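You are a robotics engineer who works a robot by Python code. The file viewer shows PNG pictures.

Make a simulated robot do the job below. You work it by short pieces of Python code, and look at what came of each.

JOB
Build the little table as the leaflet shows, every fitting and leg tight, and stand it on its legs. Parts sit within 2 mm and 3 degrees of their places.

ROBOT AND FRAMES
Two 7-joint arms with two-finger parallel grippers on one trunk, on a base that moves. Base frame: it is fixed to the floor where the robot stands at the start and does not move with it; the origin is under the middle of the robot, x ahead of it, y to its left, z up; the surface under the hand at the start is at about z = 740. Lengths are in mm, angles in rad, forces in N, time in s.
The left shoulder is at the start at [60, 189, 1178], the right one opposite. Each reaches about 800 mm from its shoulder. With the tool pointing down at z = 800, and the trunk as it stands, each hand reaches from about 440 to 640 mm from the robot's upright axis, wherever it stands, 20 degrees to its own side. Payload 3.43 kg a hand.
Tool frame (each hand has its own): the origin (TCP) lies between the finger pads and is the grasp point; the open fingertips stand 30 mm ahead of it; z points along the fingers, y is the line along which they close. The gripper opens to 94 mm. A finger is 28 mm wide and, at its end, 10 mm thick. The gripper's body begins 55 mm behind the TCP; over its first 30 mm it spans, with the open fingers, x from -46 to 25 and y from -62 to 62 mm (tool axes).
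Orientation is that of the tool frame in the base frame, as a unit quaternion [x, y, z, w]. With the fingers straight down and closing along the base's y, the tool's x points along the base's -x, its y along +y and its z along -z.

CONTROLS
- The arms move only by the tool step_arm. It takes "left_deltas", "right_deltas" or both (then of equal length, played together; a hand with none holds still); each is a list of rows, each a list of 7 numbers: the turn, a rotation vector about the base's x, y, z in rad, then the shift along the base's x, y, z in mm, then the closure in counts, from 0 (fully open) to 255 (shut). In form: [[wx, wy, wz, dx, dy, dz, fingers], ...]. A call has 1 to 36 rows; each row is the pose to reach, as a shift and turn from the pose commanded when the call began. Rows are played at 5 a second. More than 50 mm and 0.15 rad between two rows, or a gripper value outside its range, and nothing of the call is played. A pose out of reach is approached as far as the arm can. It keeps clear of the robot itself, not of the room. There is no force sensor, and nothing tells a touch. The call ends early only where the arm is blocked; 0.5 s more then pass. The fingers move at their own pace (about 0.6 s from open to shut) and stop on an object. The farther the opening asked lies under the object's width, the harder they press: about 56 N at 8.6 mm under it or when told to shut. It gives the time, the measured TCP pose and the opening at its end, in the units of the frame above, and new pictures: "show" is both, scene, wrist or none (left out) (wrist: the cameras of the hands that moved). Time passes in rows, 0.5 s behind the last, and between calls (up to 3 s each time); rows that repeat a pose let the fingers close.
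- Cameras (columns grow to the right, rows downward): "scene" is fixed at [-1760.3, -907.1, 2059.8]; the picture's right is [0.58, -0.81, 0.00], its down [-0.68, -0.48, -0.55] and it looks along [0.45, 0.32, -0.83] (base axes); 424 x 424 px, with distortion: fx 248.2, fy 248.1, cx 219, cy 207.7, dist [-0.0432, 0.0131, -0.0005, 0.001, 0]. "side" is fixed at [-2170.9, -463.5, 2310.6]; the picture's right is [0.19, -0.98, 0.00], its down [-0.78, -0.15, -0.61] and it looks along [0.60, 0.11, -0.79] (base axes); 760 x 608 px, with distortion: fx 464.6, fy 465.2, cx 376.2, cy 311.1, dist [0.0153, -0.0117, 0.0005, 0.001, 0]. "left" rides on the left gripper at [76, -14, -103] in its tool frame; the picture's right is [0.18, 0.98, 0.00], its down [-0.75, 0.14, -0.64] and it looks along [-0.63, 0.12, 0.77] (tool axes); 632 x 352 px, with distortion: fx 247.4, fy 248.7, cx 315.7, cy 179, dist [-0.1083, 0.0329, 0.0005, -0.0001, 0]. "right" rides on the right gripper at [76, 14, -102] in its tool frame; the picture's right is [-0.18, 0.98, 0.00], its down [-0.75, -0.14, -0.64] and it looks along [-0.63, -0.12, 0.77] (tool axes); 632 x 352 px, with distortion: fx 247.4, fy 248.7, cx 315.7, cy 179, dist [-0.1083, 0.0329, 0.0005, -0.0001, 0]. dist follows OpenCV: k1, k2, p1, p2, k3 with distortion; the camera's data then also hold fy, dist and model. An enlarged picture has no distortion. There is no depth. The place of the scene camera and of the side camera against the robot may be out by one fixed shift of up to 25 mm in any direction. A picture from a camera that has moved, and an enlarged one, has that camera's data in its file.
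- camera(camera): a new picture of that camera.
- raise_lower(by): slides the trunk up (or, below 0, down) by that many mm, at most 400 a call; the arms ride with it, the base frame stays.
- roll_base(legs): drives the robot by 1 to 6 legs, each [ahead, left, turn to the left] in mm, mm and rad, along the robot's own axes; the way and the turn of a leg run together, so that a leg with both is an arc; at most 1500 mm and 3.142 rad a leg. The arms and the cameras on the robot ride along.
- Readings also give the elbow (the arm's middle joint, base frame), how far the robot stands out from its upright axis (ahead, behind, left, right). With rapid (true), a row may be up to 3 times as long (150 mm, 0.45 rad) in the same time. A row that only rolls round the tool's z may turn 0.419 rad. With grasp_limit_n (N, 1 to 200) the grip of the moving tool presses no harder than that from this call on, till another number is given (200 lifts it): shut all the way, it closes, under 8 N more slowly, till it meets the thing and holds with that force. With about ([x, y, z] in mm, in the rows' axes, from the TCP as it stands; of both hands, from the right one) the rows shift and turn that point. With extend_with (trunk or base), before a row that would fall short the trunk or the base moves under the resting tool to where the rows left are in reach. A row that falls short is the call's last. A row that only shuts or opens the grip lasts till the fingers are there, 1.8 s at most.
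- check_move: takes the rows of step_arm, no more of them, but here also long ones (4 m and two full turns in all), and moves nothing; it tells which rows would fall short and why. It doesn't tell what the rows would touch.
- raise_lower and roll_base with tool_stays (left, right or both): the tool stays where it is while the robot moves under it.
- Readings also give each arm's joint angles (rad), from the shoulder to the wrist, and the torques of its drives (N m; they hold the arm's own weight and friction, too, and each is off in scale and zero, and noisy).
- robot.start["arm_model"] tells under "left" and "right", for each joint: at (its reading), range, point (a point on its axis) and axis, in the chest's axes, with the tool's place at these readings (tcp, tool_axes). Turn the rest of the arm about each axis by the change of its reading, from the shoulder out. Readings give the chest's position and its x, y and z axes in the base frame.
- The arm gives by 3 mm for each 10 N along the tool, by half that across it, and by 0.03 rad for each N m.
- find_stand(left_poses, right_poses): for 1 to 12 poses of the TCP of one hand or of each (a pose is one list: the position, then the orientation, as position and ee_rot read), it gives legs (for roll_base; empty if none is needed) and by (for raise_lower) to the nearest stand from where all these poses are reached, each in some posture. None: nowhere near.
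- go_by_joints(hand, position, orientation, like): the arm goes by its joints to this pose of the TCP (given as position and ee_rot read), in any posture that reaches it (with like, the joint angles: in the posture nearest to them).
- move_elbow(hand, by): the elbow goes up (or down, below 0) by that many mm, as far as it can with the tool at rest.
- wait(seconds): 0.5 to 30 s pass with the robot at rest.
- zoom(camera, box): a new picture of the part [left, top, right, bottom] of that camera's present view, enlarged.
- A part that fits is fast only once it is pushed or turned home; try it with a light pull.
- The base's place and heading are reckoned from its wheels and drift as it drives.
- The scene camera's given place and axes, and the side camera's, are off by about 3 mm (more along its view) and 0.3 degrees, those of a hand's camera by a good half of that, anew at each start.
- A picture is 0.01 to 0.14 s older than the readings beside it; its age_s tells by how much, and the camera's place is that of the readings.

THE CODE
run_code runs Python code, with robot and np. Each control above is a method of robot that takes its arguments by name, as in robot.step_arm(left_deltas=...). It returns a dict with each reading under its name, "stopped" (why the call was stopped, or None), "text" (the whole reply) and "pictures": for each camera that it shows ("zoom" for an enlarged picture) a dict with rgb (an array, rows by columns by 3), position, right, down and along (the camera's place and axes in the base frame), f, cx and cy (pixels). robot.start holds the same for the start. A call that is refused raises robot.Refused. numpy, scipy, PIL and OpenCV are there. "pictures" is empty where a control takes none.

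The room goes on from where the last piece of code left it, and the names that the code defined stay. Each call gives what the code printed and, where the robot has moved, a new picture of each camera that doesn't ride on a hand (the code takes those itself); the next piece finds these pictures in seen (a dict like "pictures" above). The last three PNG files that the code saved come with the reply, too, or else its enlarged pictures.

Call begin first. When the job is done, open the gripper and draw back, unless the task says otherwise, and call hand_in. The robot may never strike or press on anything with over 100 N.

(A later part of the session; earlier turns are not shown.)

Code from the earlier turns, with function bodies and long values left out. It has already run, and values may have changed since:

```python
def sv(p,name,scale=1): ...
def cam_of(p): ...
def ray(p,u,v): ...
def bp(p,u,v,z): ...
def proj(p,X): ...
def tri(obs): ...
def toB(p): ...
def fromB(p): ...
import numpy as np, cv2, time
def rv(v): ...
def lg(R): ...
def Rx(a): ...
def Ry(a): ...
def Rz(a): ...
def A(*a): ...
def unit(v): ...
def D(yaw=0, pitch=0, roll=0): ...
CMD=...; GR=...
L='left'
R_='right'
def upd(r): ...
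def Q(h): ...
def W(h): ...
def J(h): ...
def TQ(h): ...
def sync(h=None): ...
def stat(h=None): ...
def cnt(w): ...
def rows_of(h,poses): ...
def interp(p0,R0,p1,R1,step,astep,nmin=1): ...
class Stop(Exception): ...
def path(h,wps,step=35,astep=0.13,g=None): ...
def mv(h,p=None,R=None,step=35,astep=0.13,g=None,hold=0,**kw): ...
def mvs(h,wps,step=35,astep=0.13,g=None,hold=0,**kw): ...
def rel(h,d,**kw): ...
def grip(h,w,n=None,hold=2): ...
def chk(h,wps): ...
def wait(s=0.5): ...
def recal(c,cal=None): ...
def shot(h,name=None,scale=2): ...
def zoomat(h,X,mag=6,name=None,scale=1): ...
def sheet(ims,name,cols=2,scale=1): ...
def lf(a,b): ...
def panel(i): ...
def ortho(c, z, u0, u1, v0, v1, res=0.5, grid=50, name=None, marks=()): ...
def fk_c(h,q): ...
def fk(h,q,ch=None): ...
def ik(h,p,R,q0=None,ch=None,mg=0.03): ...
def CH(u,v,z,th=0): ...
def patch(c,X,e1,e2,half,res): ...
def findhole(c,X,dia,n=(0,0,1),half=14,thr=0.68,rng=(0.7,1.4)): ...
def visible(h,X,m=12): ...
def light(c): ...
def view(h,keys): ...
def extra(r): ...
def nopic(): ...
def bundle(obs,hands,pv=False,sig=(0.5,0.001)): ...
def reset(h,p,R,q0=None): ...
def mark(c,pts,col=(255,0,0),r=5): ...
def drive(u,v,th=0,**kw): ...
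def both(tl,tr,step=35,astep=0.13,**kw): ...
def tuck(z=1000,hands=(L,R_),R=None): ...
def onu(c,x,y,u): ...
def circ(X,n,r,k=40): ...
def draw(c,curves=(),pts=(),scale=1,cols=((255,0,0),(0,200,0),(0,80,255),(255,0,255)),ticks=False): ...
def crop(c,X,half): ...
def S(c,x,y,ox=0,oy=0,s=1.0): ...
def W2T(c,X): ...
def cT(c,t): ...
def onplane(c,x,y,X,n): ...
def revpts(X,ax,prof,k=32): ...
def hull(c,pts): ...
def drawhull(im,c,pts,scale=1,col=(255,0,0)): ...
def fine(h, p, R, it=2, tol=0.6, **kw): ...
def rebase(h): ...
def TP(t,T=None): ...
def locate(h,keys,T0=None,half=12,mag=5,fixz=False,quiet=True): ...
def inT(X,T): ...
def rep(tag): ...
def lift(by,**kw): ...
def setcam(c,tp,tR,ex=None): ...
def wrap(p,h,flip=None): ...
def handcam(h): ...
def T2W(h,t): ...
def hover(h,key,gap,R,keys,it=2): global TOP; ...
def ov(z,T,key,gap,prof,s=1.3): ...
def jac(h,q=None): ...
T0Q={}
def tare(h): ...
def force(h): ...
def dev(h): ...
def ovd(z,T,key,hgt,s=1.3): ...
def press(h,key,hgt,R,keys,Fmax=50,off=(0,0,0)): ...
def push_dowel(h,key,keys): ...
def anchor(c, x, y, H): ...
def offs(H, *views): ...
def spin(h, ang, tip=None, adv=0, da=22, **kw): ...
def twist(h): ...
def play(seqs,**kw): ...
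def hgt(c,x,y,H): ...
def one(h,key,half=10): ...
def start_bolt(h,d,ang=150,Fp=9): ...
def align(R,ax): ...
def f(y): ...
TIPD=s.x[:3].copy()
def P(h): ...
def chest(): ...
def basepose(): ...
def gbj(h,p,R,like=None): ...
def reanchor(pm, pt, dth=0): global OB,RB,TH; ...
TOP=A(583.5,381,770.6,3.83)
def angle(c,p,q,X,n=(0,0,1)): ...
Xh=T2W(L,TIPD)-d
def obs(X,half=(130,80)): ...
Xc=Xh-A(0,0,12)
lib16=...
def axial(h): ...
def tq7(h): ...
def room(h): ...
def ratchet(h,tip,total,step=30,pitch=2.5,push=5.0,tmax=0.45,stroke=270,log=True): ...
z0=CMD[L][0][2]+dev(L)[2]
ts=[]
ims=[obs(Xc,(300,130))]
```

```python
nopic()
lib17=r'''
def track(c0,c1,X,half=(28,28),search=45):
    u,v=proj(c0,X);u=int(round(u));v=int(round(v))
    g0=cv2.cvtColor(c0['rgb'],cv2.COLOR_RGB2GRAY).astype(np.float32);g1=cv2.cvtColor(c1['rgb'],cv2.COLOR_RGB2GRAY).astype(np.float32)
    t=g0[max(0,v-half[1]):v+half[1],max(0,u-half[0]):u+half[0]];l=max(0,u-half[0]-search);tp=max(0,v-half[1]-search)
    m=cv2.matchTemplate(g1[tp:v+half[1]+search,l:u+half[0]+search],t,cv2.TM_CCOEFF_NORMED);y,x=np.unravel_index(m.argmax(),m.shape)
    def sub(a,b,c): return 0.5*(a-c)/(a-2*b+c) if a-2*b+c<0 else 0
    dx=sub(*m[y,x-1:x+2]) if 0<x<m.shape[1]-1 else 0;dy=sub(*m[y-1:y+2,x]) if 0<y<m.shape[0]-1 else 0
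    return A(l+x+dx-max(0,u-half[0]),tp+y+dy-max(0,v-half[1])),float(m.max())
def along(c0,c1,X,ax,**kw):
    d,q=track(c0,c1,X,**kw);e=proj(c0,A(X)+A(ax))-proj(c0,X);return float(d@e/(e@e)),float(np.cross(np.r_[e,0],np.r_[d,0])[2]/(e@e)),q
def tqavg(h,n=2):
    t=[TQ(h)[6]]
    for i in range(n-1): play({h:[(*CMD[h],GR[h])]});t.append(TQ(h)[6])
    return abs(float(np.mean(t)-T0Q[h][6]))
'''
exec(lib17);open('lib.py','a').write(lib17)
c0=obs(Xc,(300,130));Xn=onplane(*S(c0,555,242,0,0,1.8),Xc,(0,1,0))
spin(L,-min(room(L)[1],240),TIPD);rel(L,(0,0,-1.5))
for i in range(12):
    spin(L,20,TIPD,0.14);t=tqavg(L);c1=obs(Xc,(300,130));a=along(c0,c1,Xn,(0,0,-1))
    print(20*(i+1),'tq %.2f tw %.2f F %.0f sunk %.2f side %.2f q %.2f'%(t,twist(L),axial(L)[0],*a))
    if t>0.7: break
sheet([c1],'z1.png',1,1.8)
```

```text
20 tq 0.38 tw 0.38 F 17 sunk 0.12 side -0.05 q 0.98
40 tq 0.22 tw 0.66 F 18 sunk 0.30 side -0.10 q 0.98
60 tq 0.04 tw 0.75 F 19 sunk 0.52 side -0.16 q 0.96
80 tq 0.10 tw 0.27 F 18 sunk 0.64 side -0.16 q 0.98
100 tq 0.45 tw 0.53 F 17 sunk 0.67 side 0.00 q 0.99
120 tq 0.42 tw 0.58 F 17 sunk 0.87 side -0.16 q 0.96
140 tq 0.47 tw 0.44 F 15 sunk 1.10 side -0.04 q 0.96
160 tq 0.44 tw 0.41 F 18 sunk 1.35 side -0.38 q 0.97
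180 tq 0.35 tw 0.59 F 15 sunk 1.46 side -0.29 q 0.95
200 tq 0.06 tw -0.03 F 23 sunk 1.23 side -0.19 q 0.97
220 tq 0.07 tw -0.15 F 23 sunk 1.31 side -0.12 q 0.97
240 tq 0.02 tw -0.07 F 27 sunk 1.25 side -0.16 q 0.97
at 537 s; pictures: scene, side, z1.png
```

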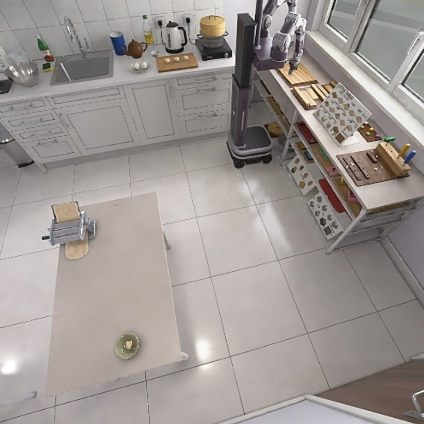

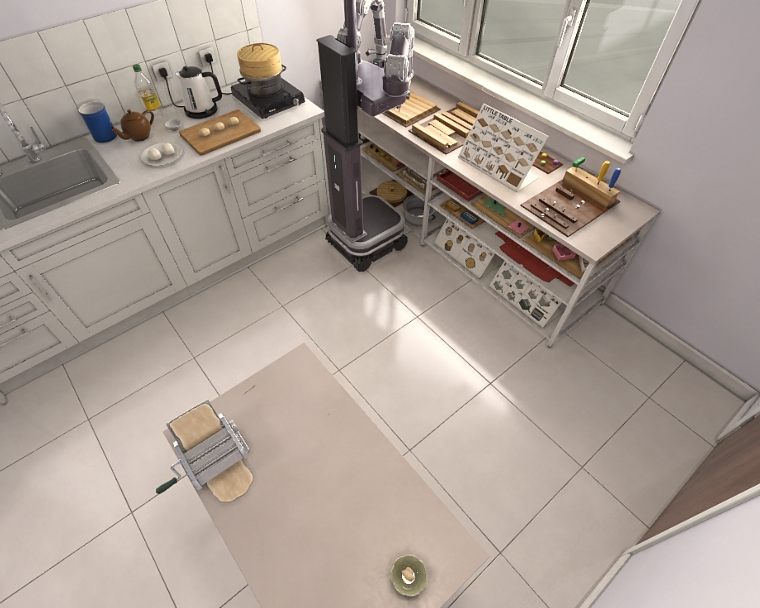

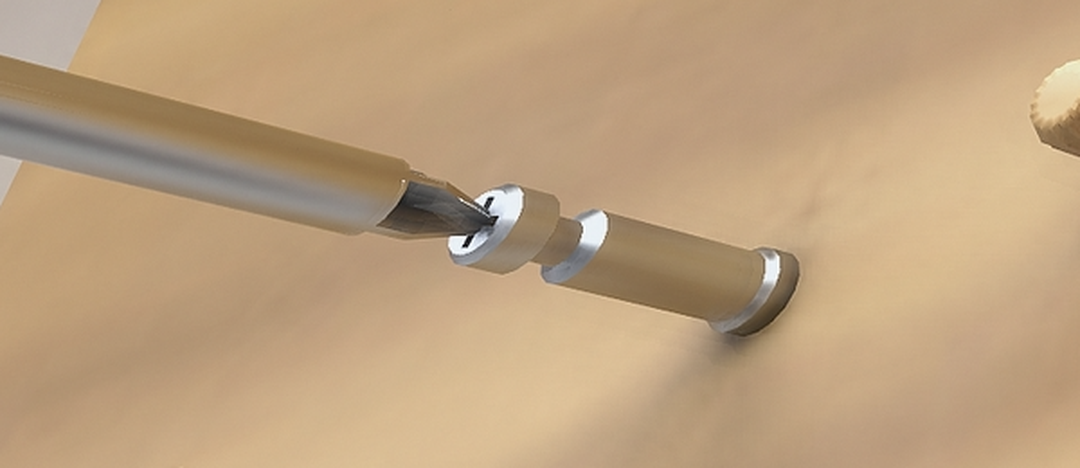

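```python
nopic()
print(room(L))
spin(L,-90,TIPD)
ims=[obs(Xc,(200,90))]
for i in range(12):
    spin(L,6,TIPD);t=tqavg(L);c1=obs(Xc,(300,130));a=along(c0,c1,Xn,(0,0,-1))
    print(6*(i+1),'tq %.2f tw %.2f F %.0f dev %.1f sunk %.2f side %.2f q %.2f'%(t,twist(L),*axial(L),*a))
    if t>0.3: break
ims.append(obs(Xc,(200,90)))
sheet(ims,'z1.png',2,1.8)
```

```text
(np.float64(59.702202252631785), np.float64(266.88374097193747))
6 tq 0.16 tw 0.03 F 18 dev 6.8 sunk 1.67 side -0.49 q 0.97
12 tq 0.05 tw -0.17 F 16 dev 6.8 sunk 1.13 side 0.20 q 0.96
18 tq 0.97 tw 0.79 F 17 dev 5.7 sunk 1.50 side -0.50 q 0.97
at 543 s; pictures: scene, side, z1.png
```

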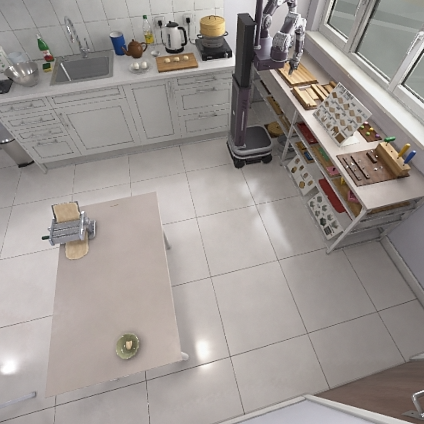

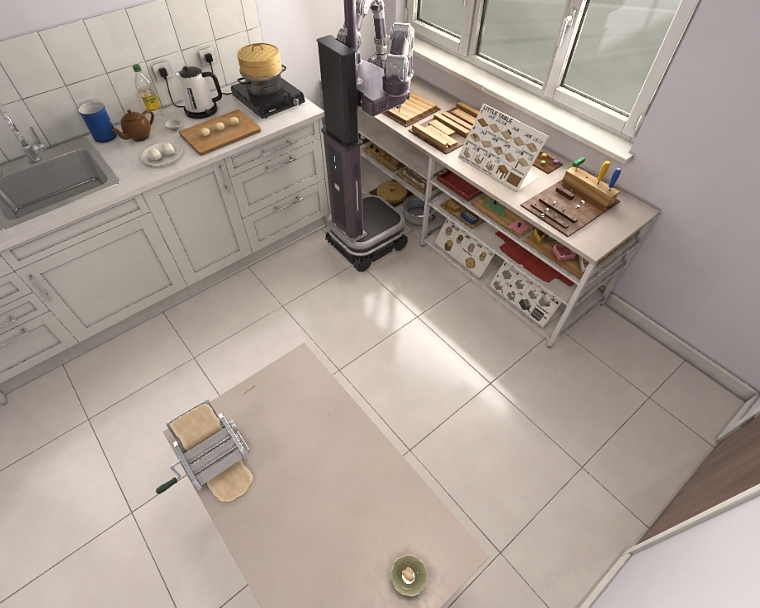

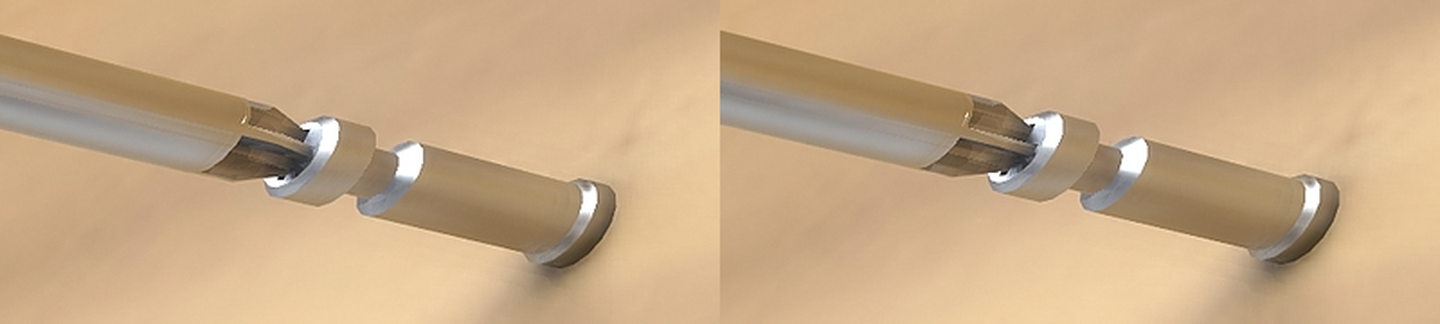

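```python
nopic()
spin(L,-10,TIPD);rel(L,(0,0,30),step=8)
mv(R_,A(465,100,850),D(0,0,15),hold=1)
Xh1=Xh+Rz(TOP[3])@A(0,-170,0)
mv(L,Xh1+A(0,0,25)-D(150)@TIPD,D(150),astep=.14);mv(L,Xh1+A(0,0,6)-D(150)@TIPD,D(150),step=10,hold=2);stat(L)
def pair(h,X,half=(100,80),s=3.5,pts=None):
    o=R_ if h==L else L
    a=crop(zoomat(h,X,6),X,half);b=crop(zoomat(o,X,6),X,half)
    sheet([draw(a,[],pts or [],scale=s),draw(b,[],pts or [],scale=s)],'z1.png',2);return a,b
cl,cr=pair(L,Xh1+A(0,0,2),pts=[T2W(L,TIPD)])
```

```text
left p [493.64 290.92 949.8 ] err [-0.34  2.06 -0.62] rerr [-0.22 -0.14 -0.06] w 26.6 q [-0.05  0.6   0.65  1.67  0.02  0.21  2.64]
at 554 s; pictures: scene, side, z1.png
```

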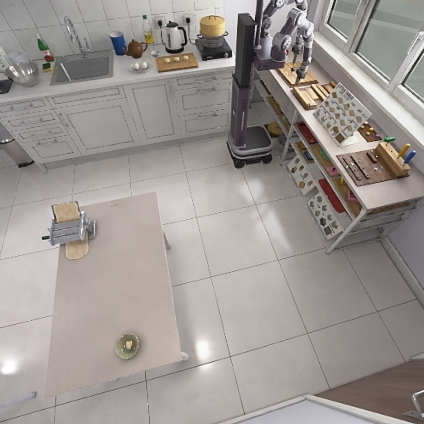

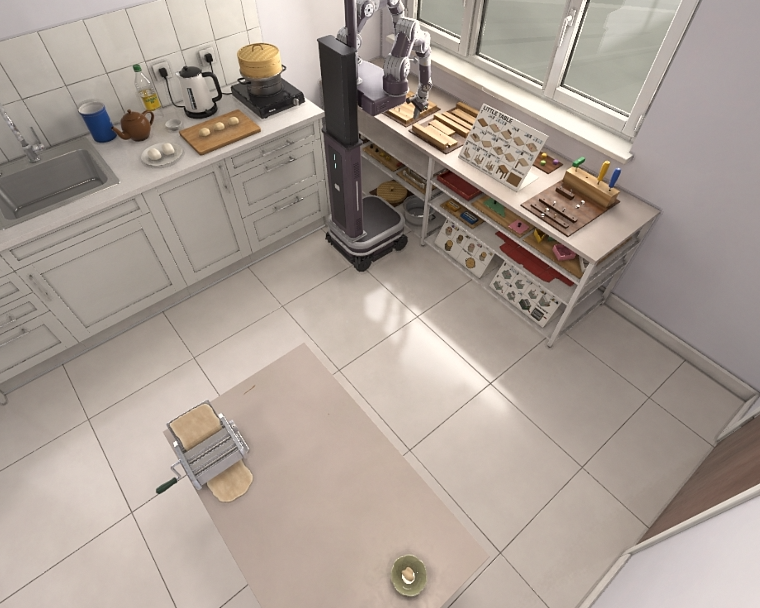

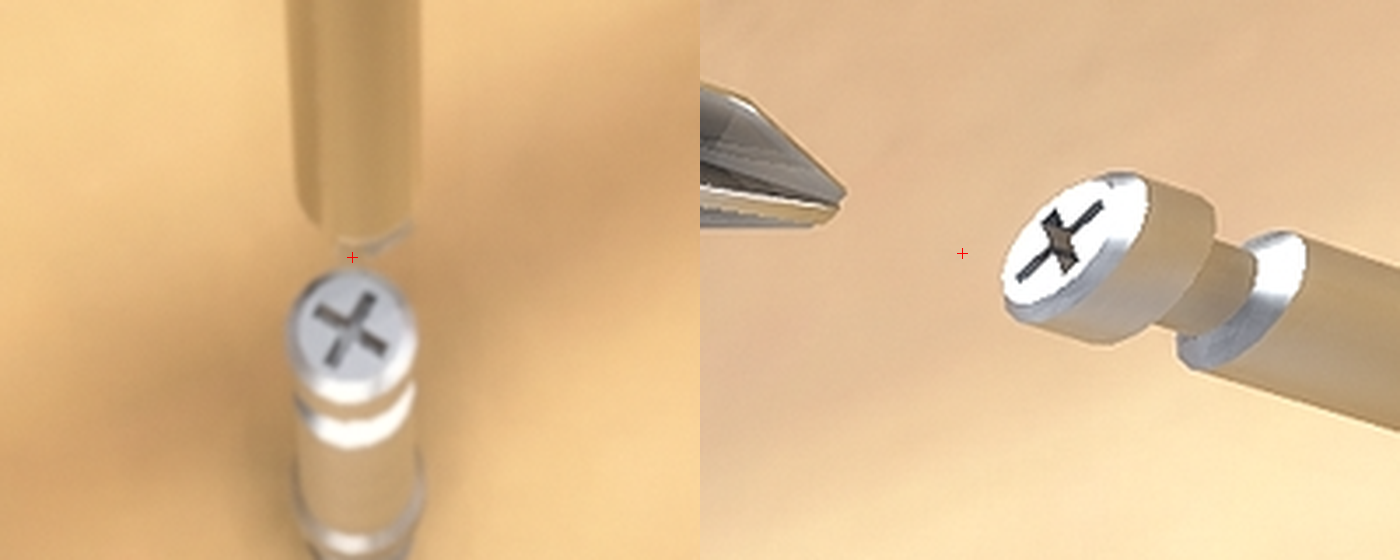

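```python
nopic()
d,res=offs(Xh1,(S(cl,352,243,0,0,3.5),S(cl,350,329,0,0,3.5)),(S(cr,836,208,700,0,3.5),S(cr,1060,241,700,0,3.5)));print(d,res)
TIPD[2]=137.5
Xh=T2W(L,TIPD)-d
def engage(h,tip,Xh,ax,Fp=8,gap=1.5):
    mv(h,Xh-ax*gap-CMD[h][1]@tip,step=3,hold=1);tare(h);t=[TQ(h)]
    for k in range(2): play({h:[(*CMD[h],GR[h])]});t.append(TQ(h))
    T0Q[h]=np.mean(t,0)
    for i in range(7):
        rel(h,ax*1.5,hold=1);a=axial(h)
        if a[0]>Fp or a[1]>Fp*.45: break
    print('engaged at',round((T2W(h,tip)-Xh)@ax,1),a)
engage(L,TIPD,Xh,A(0,0,-1),8)
Xc=Xh-A(0,0,12);c0=obs(Xc,(300,130));Xn=Xh-A(0,0,7)
ratchet(L,TIPD,120,step=15,push=4,tmax=0.7)
c1=obs(Xc,(300,130));a=along(c0,c1,Xn,(0,0,-1));print(a)
if a[0]>0.15:
    ratchet(L,TIPD,900,step=45,tmax=0.7)
c2=obs(Xc,(300,130));print(along(c0,c2,Xn,(0,0,-1),search=80))
sheet([c0,c1,c2],'z1.png',2,1.3)
```

```text
[-1.18  0.62  8.75] [0.02, 0.02]
engaged at 7.5 (11.288853543370646, 3.629583232284851)
15:0.11/0.1/11N 30:0.16/0.4/12N 45:0.18/0.2/11N 60:0.12/0.1/8N 75:0.19/0.4/8N 90:0.18/0.4/12N 105:0.16/0.2/11N 120:0.11/0.5/9N
(1.2319592508523938, 0.19830455902209987, 0.963724672794342)
45:0.09/0.3/12N 90:0.17/0.4/9N 135:0.24/0.2/13N 180:0.22/0.4/13N 225:0.07/0.4/14N 270:0.27/0.3/14N 315:0.17/0.4/15N 360:0.24/0.8/11N 405:0.25/0.2/11N 450:0.33/0.6/12N 495:0.05/0.5/12N 540:0.18/0.5/17N 585:0.27/0.3/13N 630:0.33/0.3/16N 675:0.44/0.3/14N 720:0.31/0.5/13N 765:0.28/0.5/15N 810:0.08/0.5/11N 855:0.28/0.7/12N 900:0.08/0.8/14N
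(7.047071074727019, -0.1797884916458516, 0.9168493747711182)
at 621 s; pictures: scene, side, z1.png
```

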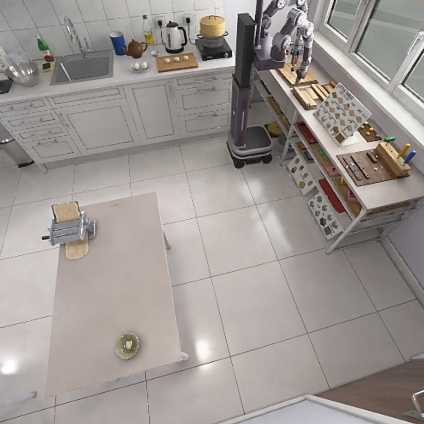

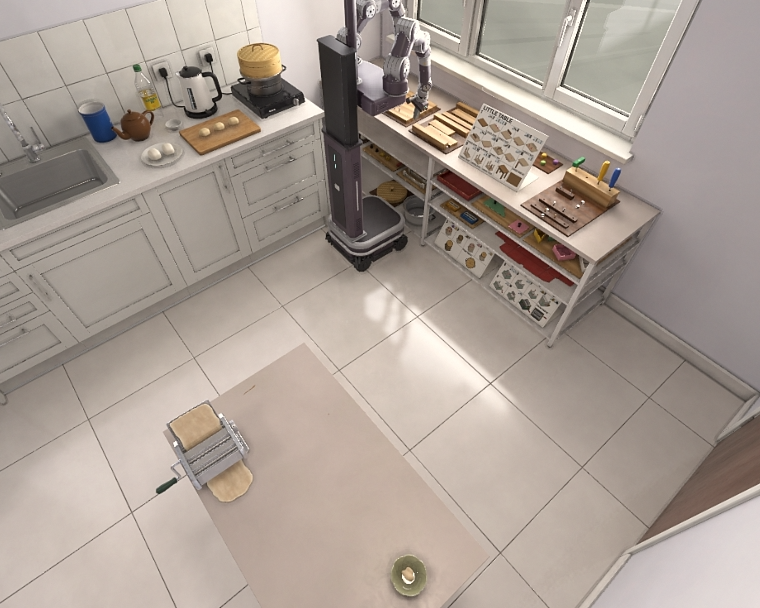

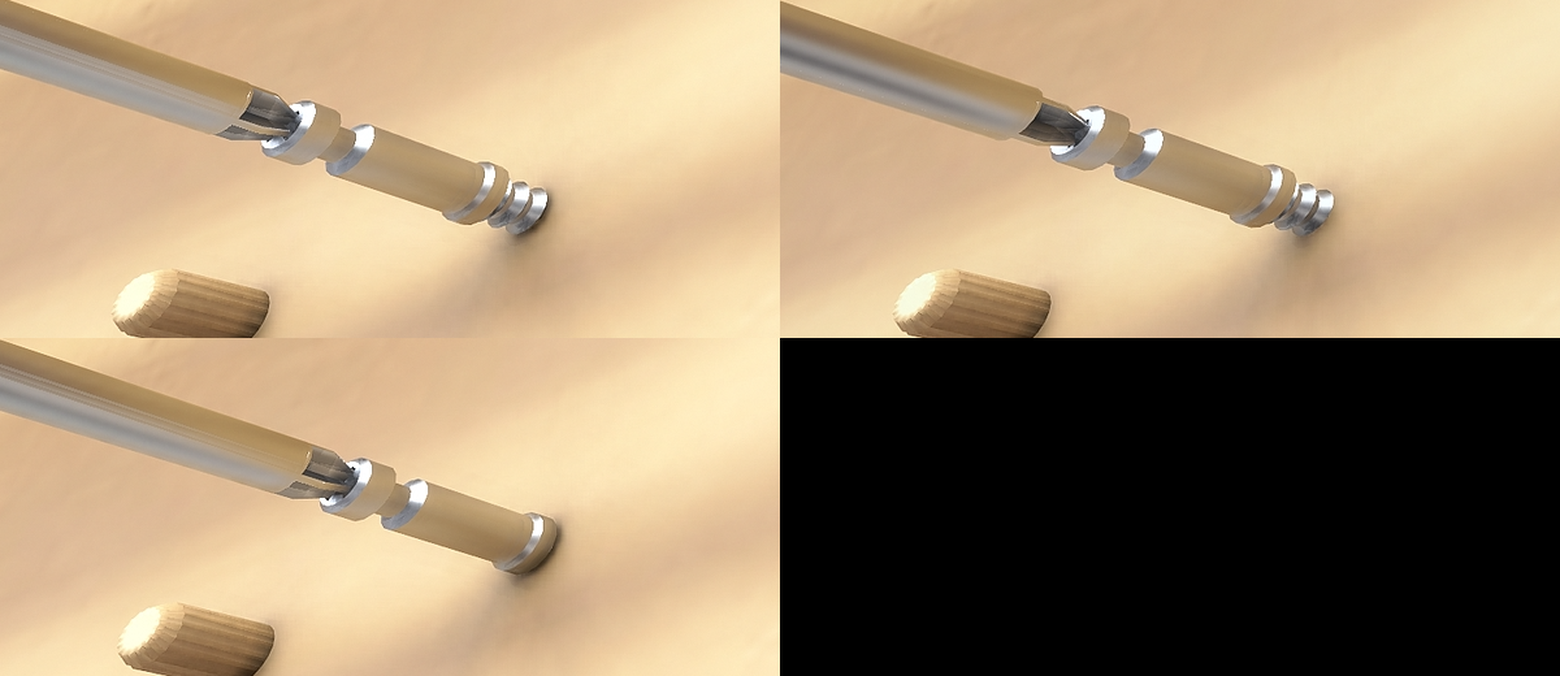

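```python
nopic()
def snug(h,tip,step=6,tmax=0.75,n=40,push=6,pitch=2.5):
    out=[]
    for i in range(n):
        if room(h)[0]<step+2: spin(h,-min(200,room(h)[1]),tip)
        spin(h,step,tip,pitch*step/360+np.clip(0.2*(push-axial(h)[1]),-0.3,0.3));t=tqavg(h);out.append('%d:%.2f/%.1f/%.0f'%(step*(i+1),t,twist(h),axial(h)[0]))
        if t>tmax: break
    print(' '.join(out));return t
t=snug(L,TIPD)
c2=obs(Xc,(300,130));print(along(c0,c2,Xn,(0,0,-1),search=80))
sheet([c2],'z1.png',1,1.5)
```

```text
6:0.27/0.2/14 12:0.41/0.5/14 18:0.46/0.6/13 24:0.36/0.6/11 30:0.25/0.4/12 36:0.26/0.2/12 42:0.30/0.6/12 48:0.30/0.3/15 54:0.21/0.5/15 60:0.24/0.4/18 66:0.24/0.5/14 72:0.45/1.0/14 78:0.27/0.5/14 84:0.35/0.4/15 90:0.08/0.3/16 96:0.36/0.5/17 102:0.14/0.5/17 108:0.35/0.2/15 114:0.41/0.6/14 120:0.30/0.4/15 126:0.50/0.6/16 132:0.27/0.8/16 138:0.99/0.9/16
(7.823751863978948, -0.13796733081900966, 0.9194371700286865)
at 650 s; pictures: scene, side, z1.png
```

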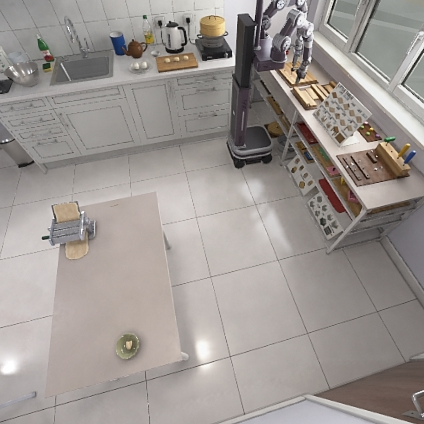

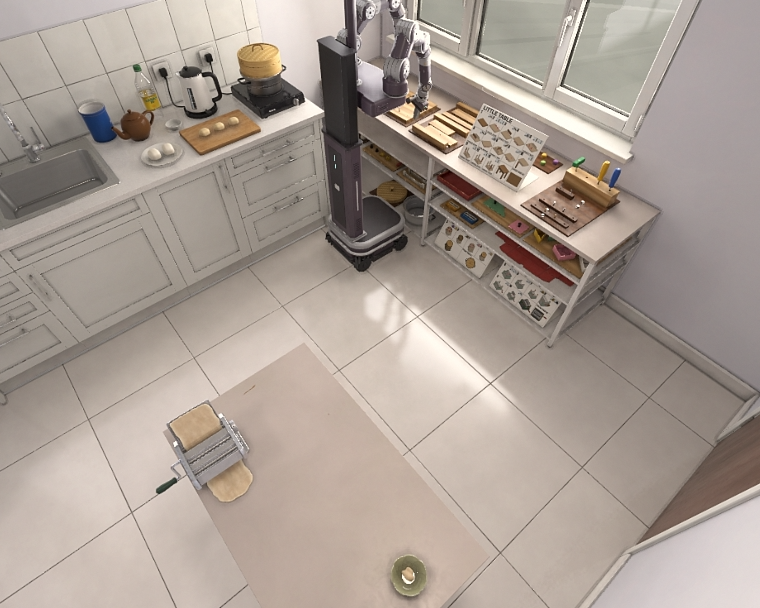

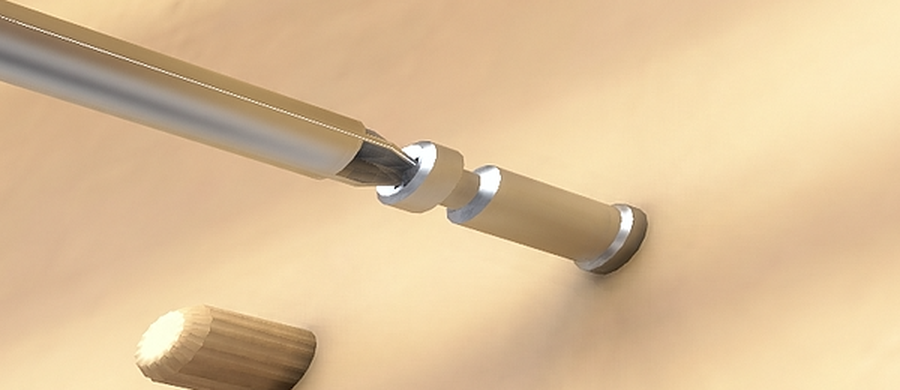

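```python
nopic()
spin(L,-10,TIPD);rel(L,(0,0,30),step=8)
mv(L,CMD[L][0]+A(0,0,40),D(0),astep=.14)
mv(R_,A(450,20,950),D());tuck(1080)
def to_block():
    drive(0,-760,0);drive(0,-800,-np.pi/2);drive(100,-800,-np.pi/2)
to_block();stat()
HB=A(773,-860.4,818.5)
mvs(L,[(A(600,-860,1080),D(-90)),(HB+A(0,0,70)-D(-90)@TIPD+A(-10,0,0),D(-90)),(HB+A(0,0,45)-D(-90)@TIPD,D(-90))],hold=2)
z=zoomat(L,HB,4);f=findhole(z,HB,10,half=25,thr=0.8);print(f)
sv(dict(rgb=draw(z,[circ(HB,(0,0,1),5)]+([circ(f[0],(0,0,1),f[1]/2)] if f else []),[T2W(L,TIPD)],scale=1.3)),'z1.png')
```

```text
left p [  287.81 -1117.43  1079.3 ] err [0. 0. 0.] rerr [0. 0. 0.] w 26.6 q [ 0.01  0.06  0.55  2.19  0.01  0.34 -0.02]
right p [  -90.08 -1116.7   1080.3 ] err [0. 0. 0.] rerr [0. 0. 0.] w 0.0 q [ 0.    0.04  0.56  2.19  0.    0.34 -0.  ]
base [  97.11 -804.59   -1.57] chest z 1259.7 t 671.3
(array([ 780.79, -849.88,  818.5 ]), np.float64(11.024674459611887))
at 676 s; pictures: scene, side, z1.png
```

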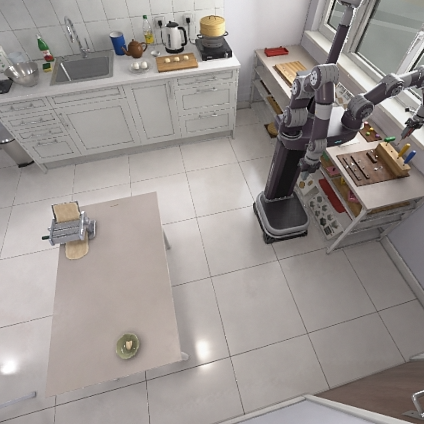

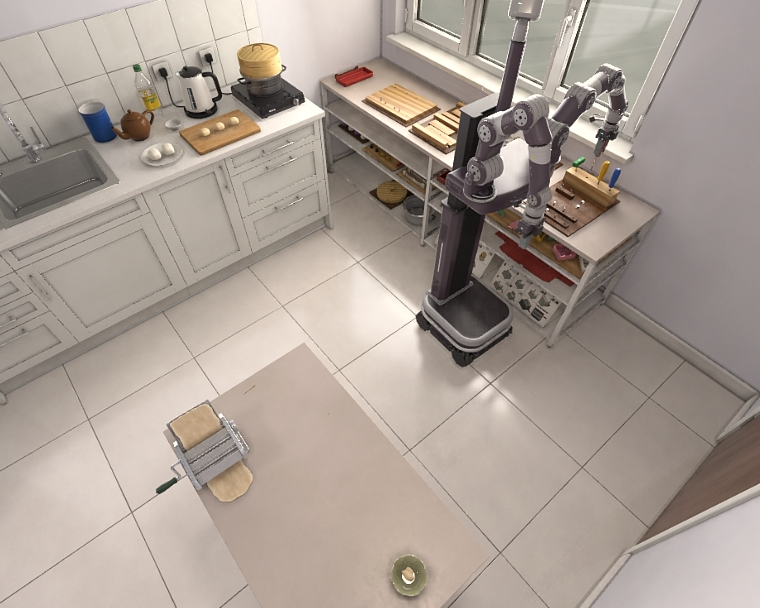

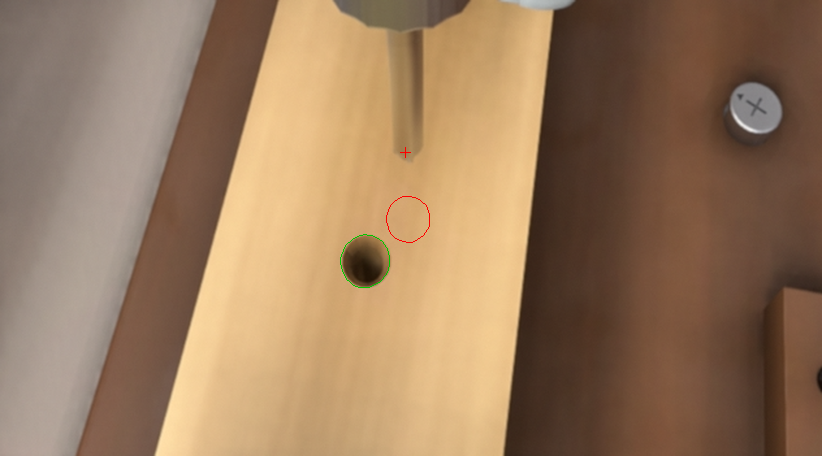

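```python
nopic()
def put_driver(h,H,tip,R,zend=756):
    mv(h,H+A(0,0,22)-R@tip,R,step=12,hold=2);z=zoomat(h,H,5);f=findhole(z,H,11,half=12,thr=0.8)
    if f: H=f[0]
    print('hole',H)
    mv(h,H+A(0,0,4)-R@tip,R,step=10,hold=1);tare(h)
    for zz in (H[2]-5,H[2]-25,770,761,758,756,754,752,750):
        mv(h,A(H[0],H[1],zz)-R@tip,R,step=8,hold=1);a=axial(h)
        if a[0]>6 or a[1]>3: break
    print('stopped at tip z',zz,a)
    if zz>762: raise Stop('driver did not go in')
    rel(h,(0,0,max(0,a[1]-1)));grip(h,50,hold=4);mv(h,CMD[h][0]+A(0,0,115),step=20,hold=1);return H
H=put_driver(L,f[0],TIPD,D(-90));reanchor(H,HB)
z=zoomat(L,HB+A(0,0,80),2.5);sv(z,'z1.png')
def from_block(v=0):
    mv(L,A(600,-860,1080),D(-90));tuck(1080);drive(0,-800,-np.pi/2);drive(0,-800,0);drive(90,v,0)
from_block(40);lift(-100);tuck(980);stat()
mv(R_,A(440,-40,930),D(),g=cnt(94),hold=2);c=shot(R_,'r.png');ortho(c,766,400,720,-220,200,0.45,name='o1.png');
```

```text
hole [ 780.79 -849.88  818.5 ]
stopped at tip z 750 (7.081147210797136, 2.9999999999997726)
reanchor [ -7.79 -10.52] 0 base [  89.32 -815.12   -1.57]
left p [400.82 228.28 981.2 ] err [-0.03  0.08  1.2 ] rerr [ 0.04 -0.11 -0.21] w 49.7 q [ 0.01  0.02  0.59  2.19  0.    0.34 -0.01]
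right p [ 394.79 -151.62  979.4 ] err [-0.06  0.13 -0.6 ] rerr [ 0.04 -0.11 -0.21] w 0.0 q [ 0.01  0.04  0.58  2.2   0.    0.32 -0.01]
base [87.89 43.11 -0.02] chest z 1160.7 t 708.2
at 710 s; pictures: scene, side, z1.png, r.png, o1.png
```

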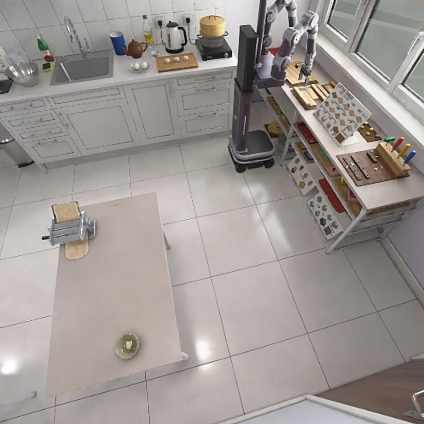

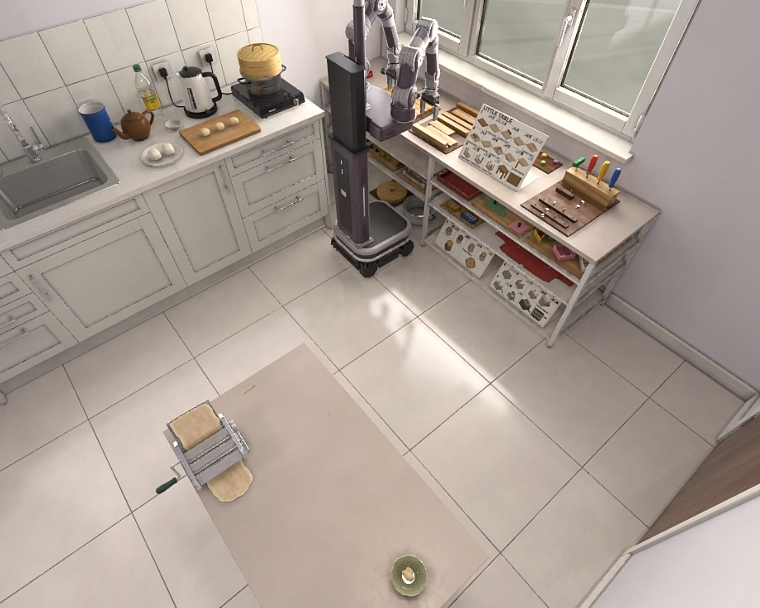

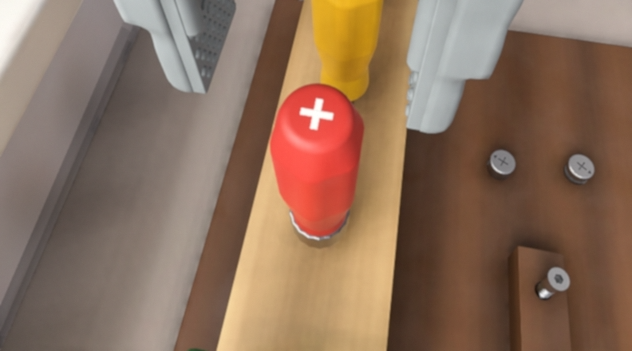

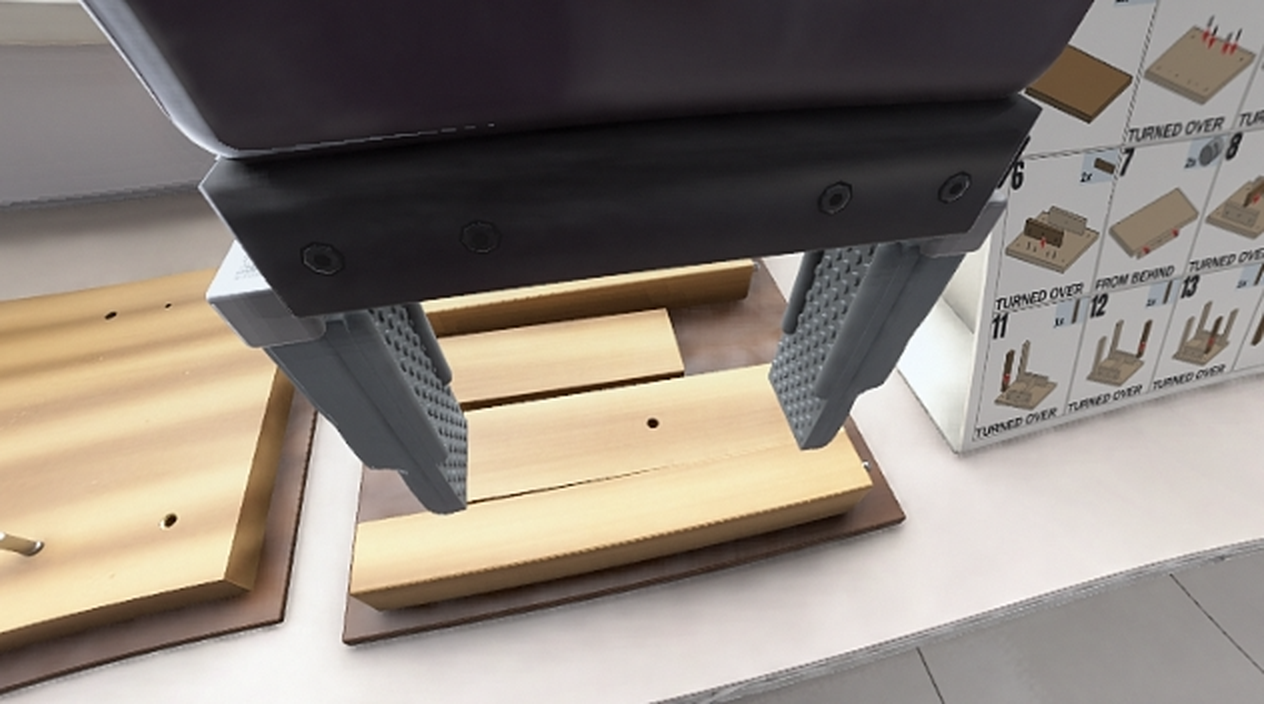

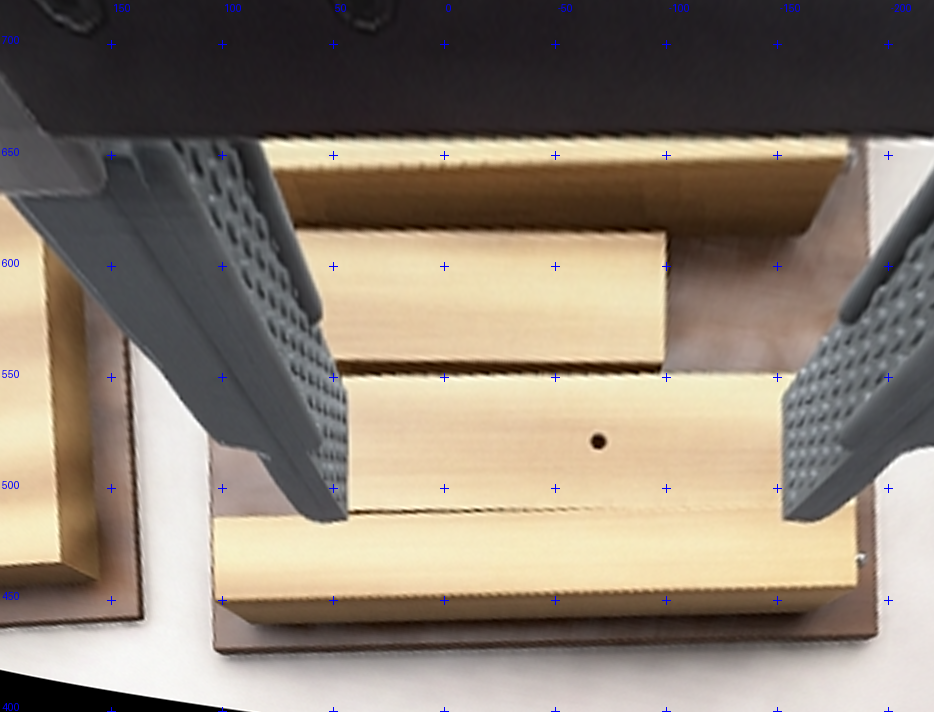

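```python
nopic()
mv(L,A(570,370,930),D(),g=cnt(94),hold=2)
T=locate(L,['rb2','rd2','rd1','rb1'],T0=TOP+A(8,-15,0,0),half=20,quiet=False);reanchor(T,TOP,T[3]-TOP[3])
mv(R_,A(510,-30,1000),D(),hold=2);ca=zoomat(R_,A(520,-30,770),1.6)
mv(R_,A(560,-60,1000),D(90),hold=2);cb=zoomat(R_,A(540,-30,770),1.3);cb2=shot(R_)
sheet([ca,cb],'z1.png',1,2)
```

```text
locate ['rb2', 'rd2', 'rd1'] [590.53 365.96 769.57   3.24] res 0.09
reanchor [-7.03 15.04] -0.59 base [84.2  53.02 -0.01]
at 717 s; pictures: scene, side, z1.png
```

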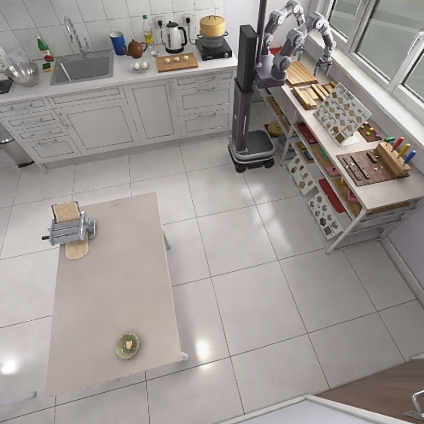

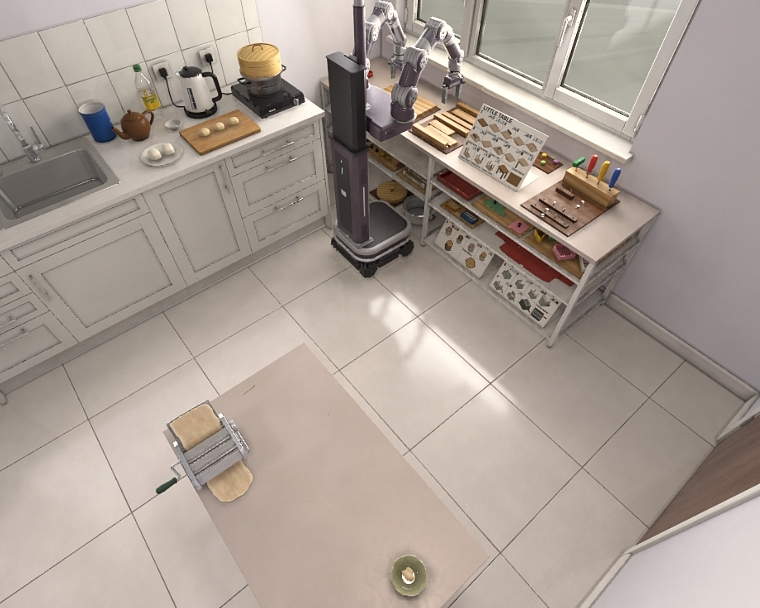

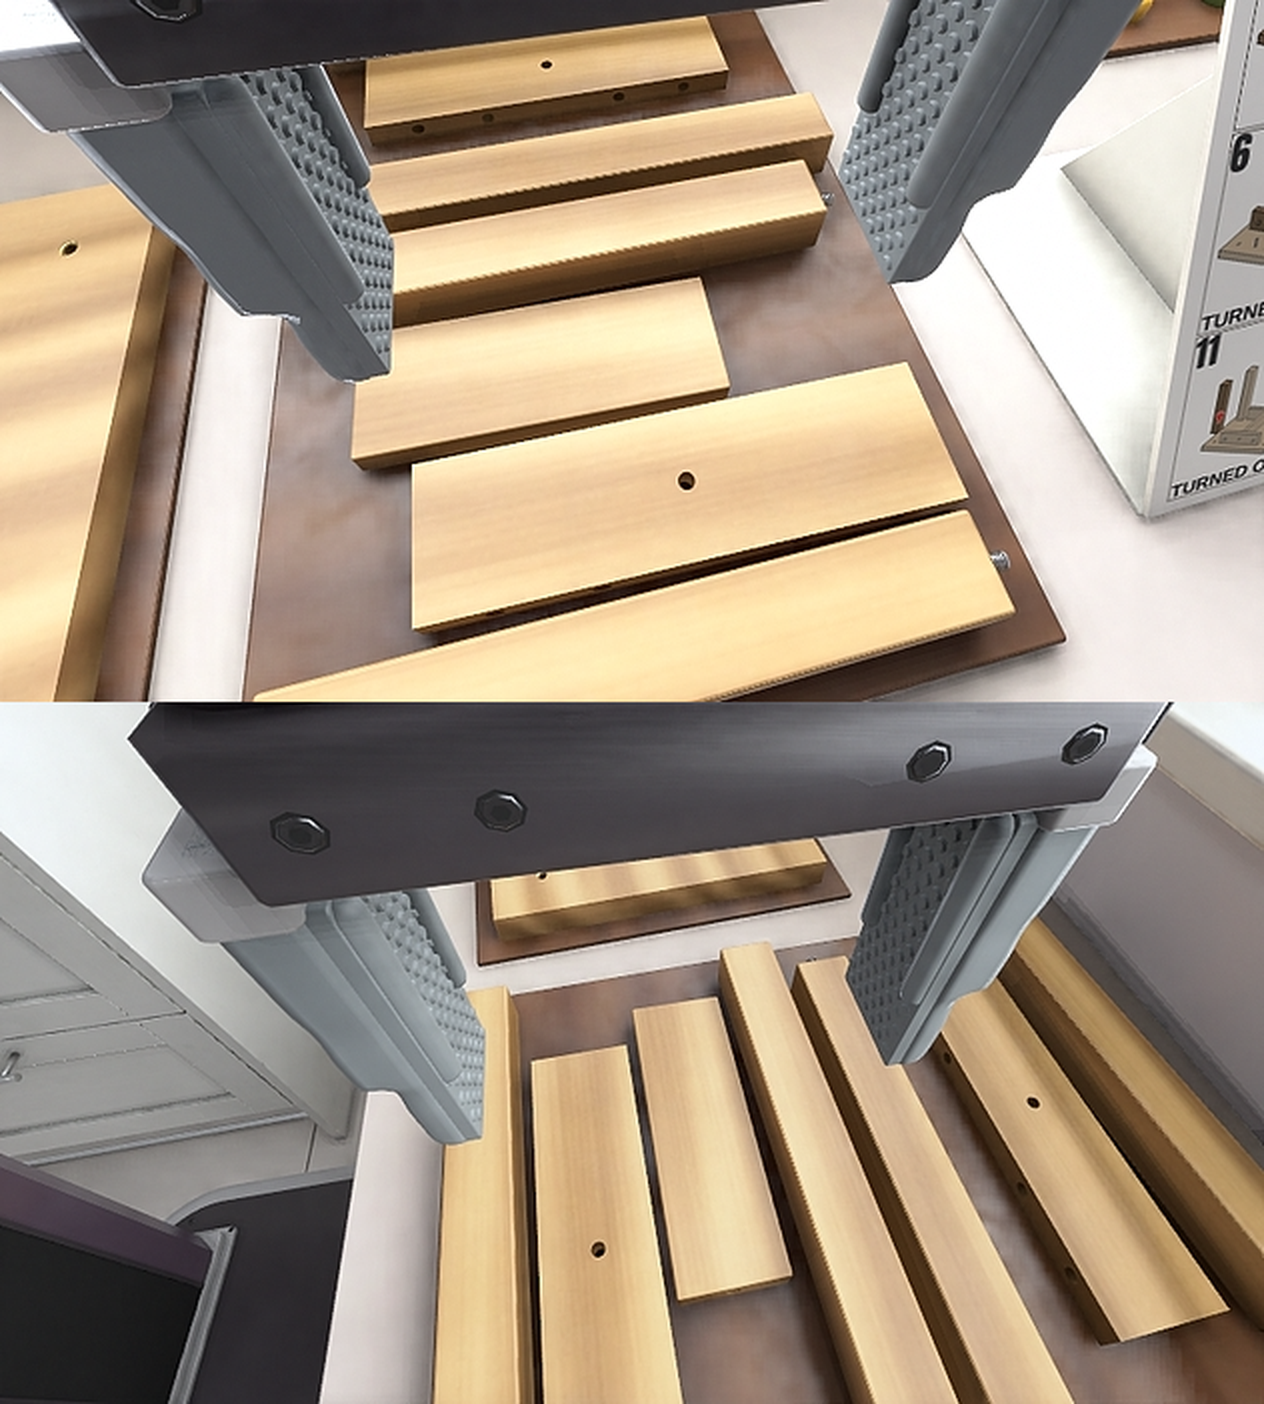

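```python
def t2(a,b): return tri([S(ca,*a,0,0,2),S(cb,*b,0,702,2)])
for n,a,b in [('rail hole',(686,481),(598,1249)),('rail fl',(412,628),(532,1060)),('rail bl',(412,463),(627,1045)),('cross br',(699,277),(792,1276)),('cross fr',(729,387),(678,1299)),('cross fl',(351,457),(633,1009)),('rail2 hole',(546,65),(1033,1102)),('rail2 fr',(728,69),(1121,1341)),('leg1 bl',(254,694),(503,987))]:
    print(n,t2(a,b))
for n,a in [('rail br',(907,362)),('rail fr',(969,498))]: print(n,bp(*S(ca,*a,0,0,2),766))
for n,a in [('leg1 br',(970,511)),('leg1 fr',(1014,611)),('leg2 br',(805,159)),('leg2 fr',(825,207)),('leg3 br',(811,93)),('leg3 fr',(833,135))]: print(n,bp(*S(ca,*a,0,0,2),782))
for n,a in [('leg2 fl',(721,949)),('leg2 bl',(769,942)),('leg3 fl',(797,963)),('leg1 bl',(503,987))]: print(n,bp(*S(cb,*a,0,702,2),782))
```

```text
rail hole (array([517.28, -53.06, 762.66]), [0.57, 0.57])
rail fl (array([486.03,  62.47, 764.22]), [1.22, 1.22])
rail bl (array([546.99,  63.41, 762.23]), [0.92, 0.92])
cross br (array([613.36, -82.89, 758.85]), [0.43, 0.43])
cross fr (array([554.03, -82.46, 760.49]), [0.66, 0.66])
cross fl (array([554.41,  89.77, 762.85]), [1.08, 1.08])
rail2 hole (array([787.71, -20.13, 757.2 ]), [1.57, 1.57])
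rail2 fr (array([ 761.41, -138.99,  756.63]), [1.0, 1.0])
leg1 bl (array([473.08, 109.76, 784.06]), [0.29, 0.29])
rail br [ 547.56 -167.76  766.  ]
rail fr [ 487.58 -168.61  766.  ]
leg1 br [ 480.77 -159.45  782.  ]
leg1 fr [ 447.01 -159.5   782.  ]
leg2 br [ 660.97 -153.7   782.  ]
leg2 fr [ 628.67 -153.45  782.  ]
leg3 br [ 707.83 -173.78  782.  ]
leg3 fr [ 674.47 -175.08  782.  ]
leg2 fl [621.58 116.03 782.  ]
leg2 bl [656.26 115.99 782.  ]
leg3 fl [669.86  94.41 782.  ]
leg1 bl [472.43 111.08 782.  ]
at 717 s; pictures: none, as the robot has not moved
```

```python
nopic()
Rl=D(91.8)
mv(R_,A(459.5,-24,850),Rl,g=cnt(52),hold=2);z=zoomat(R_,A(459.5,-24,781),2.5)
ortho(z,781,400,520,-90,60,0.25,grid=20,name='o1.png',marks=[A(459.5,-24,0),A(459.5-17.5,-24,0),A(459.5+17.5,-24,0)])
mv(R_,A(459.5,-24,817),Rl,step=15,hold=1);tare(R_);mv(R_,A(459.5,-24,798),Rl,step=6,hold=1);print(dev(R_),force(R_))
print(grip(R_,0,hold=5),dev(R_),force(R_))
mvs(R_,[(A(459.5,-24,815),Rl,8),(A(459.5,-24,870),Rl),(A(665.5,-30,870),D(91.2))],hold=2);print(W(R_))
z=shot(R_,'r.png')
```

```text
[-1.19  0.7  -0.4 ] [ 1.73  3.06 -4.2 ]
35.2 [-1.27  0.63 -0.4 ] [ 0.93 -0.41 -2.41]
35.2
at 725 s; pictures: scene, side, o1.png, r.png
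```

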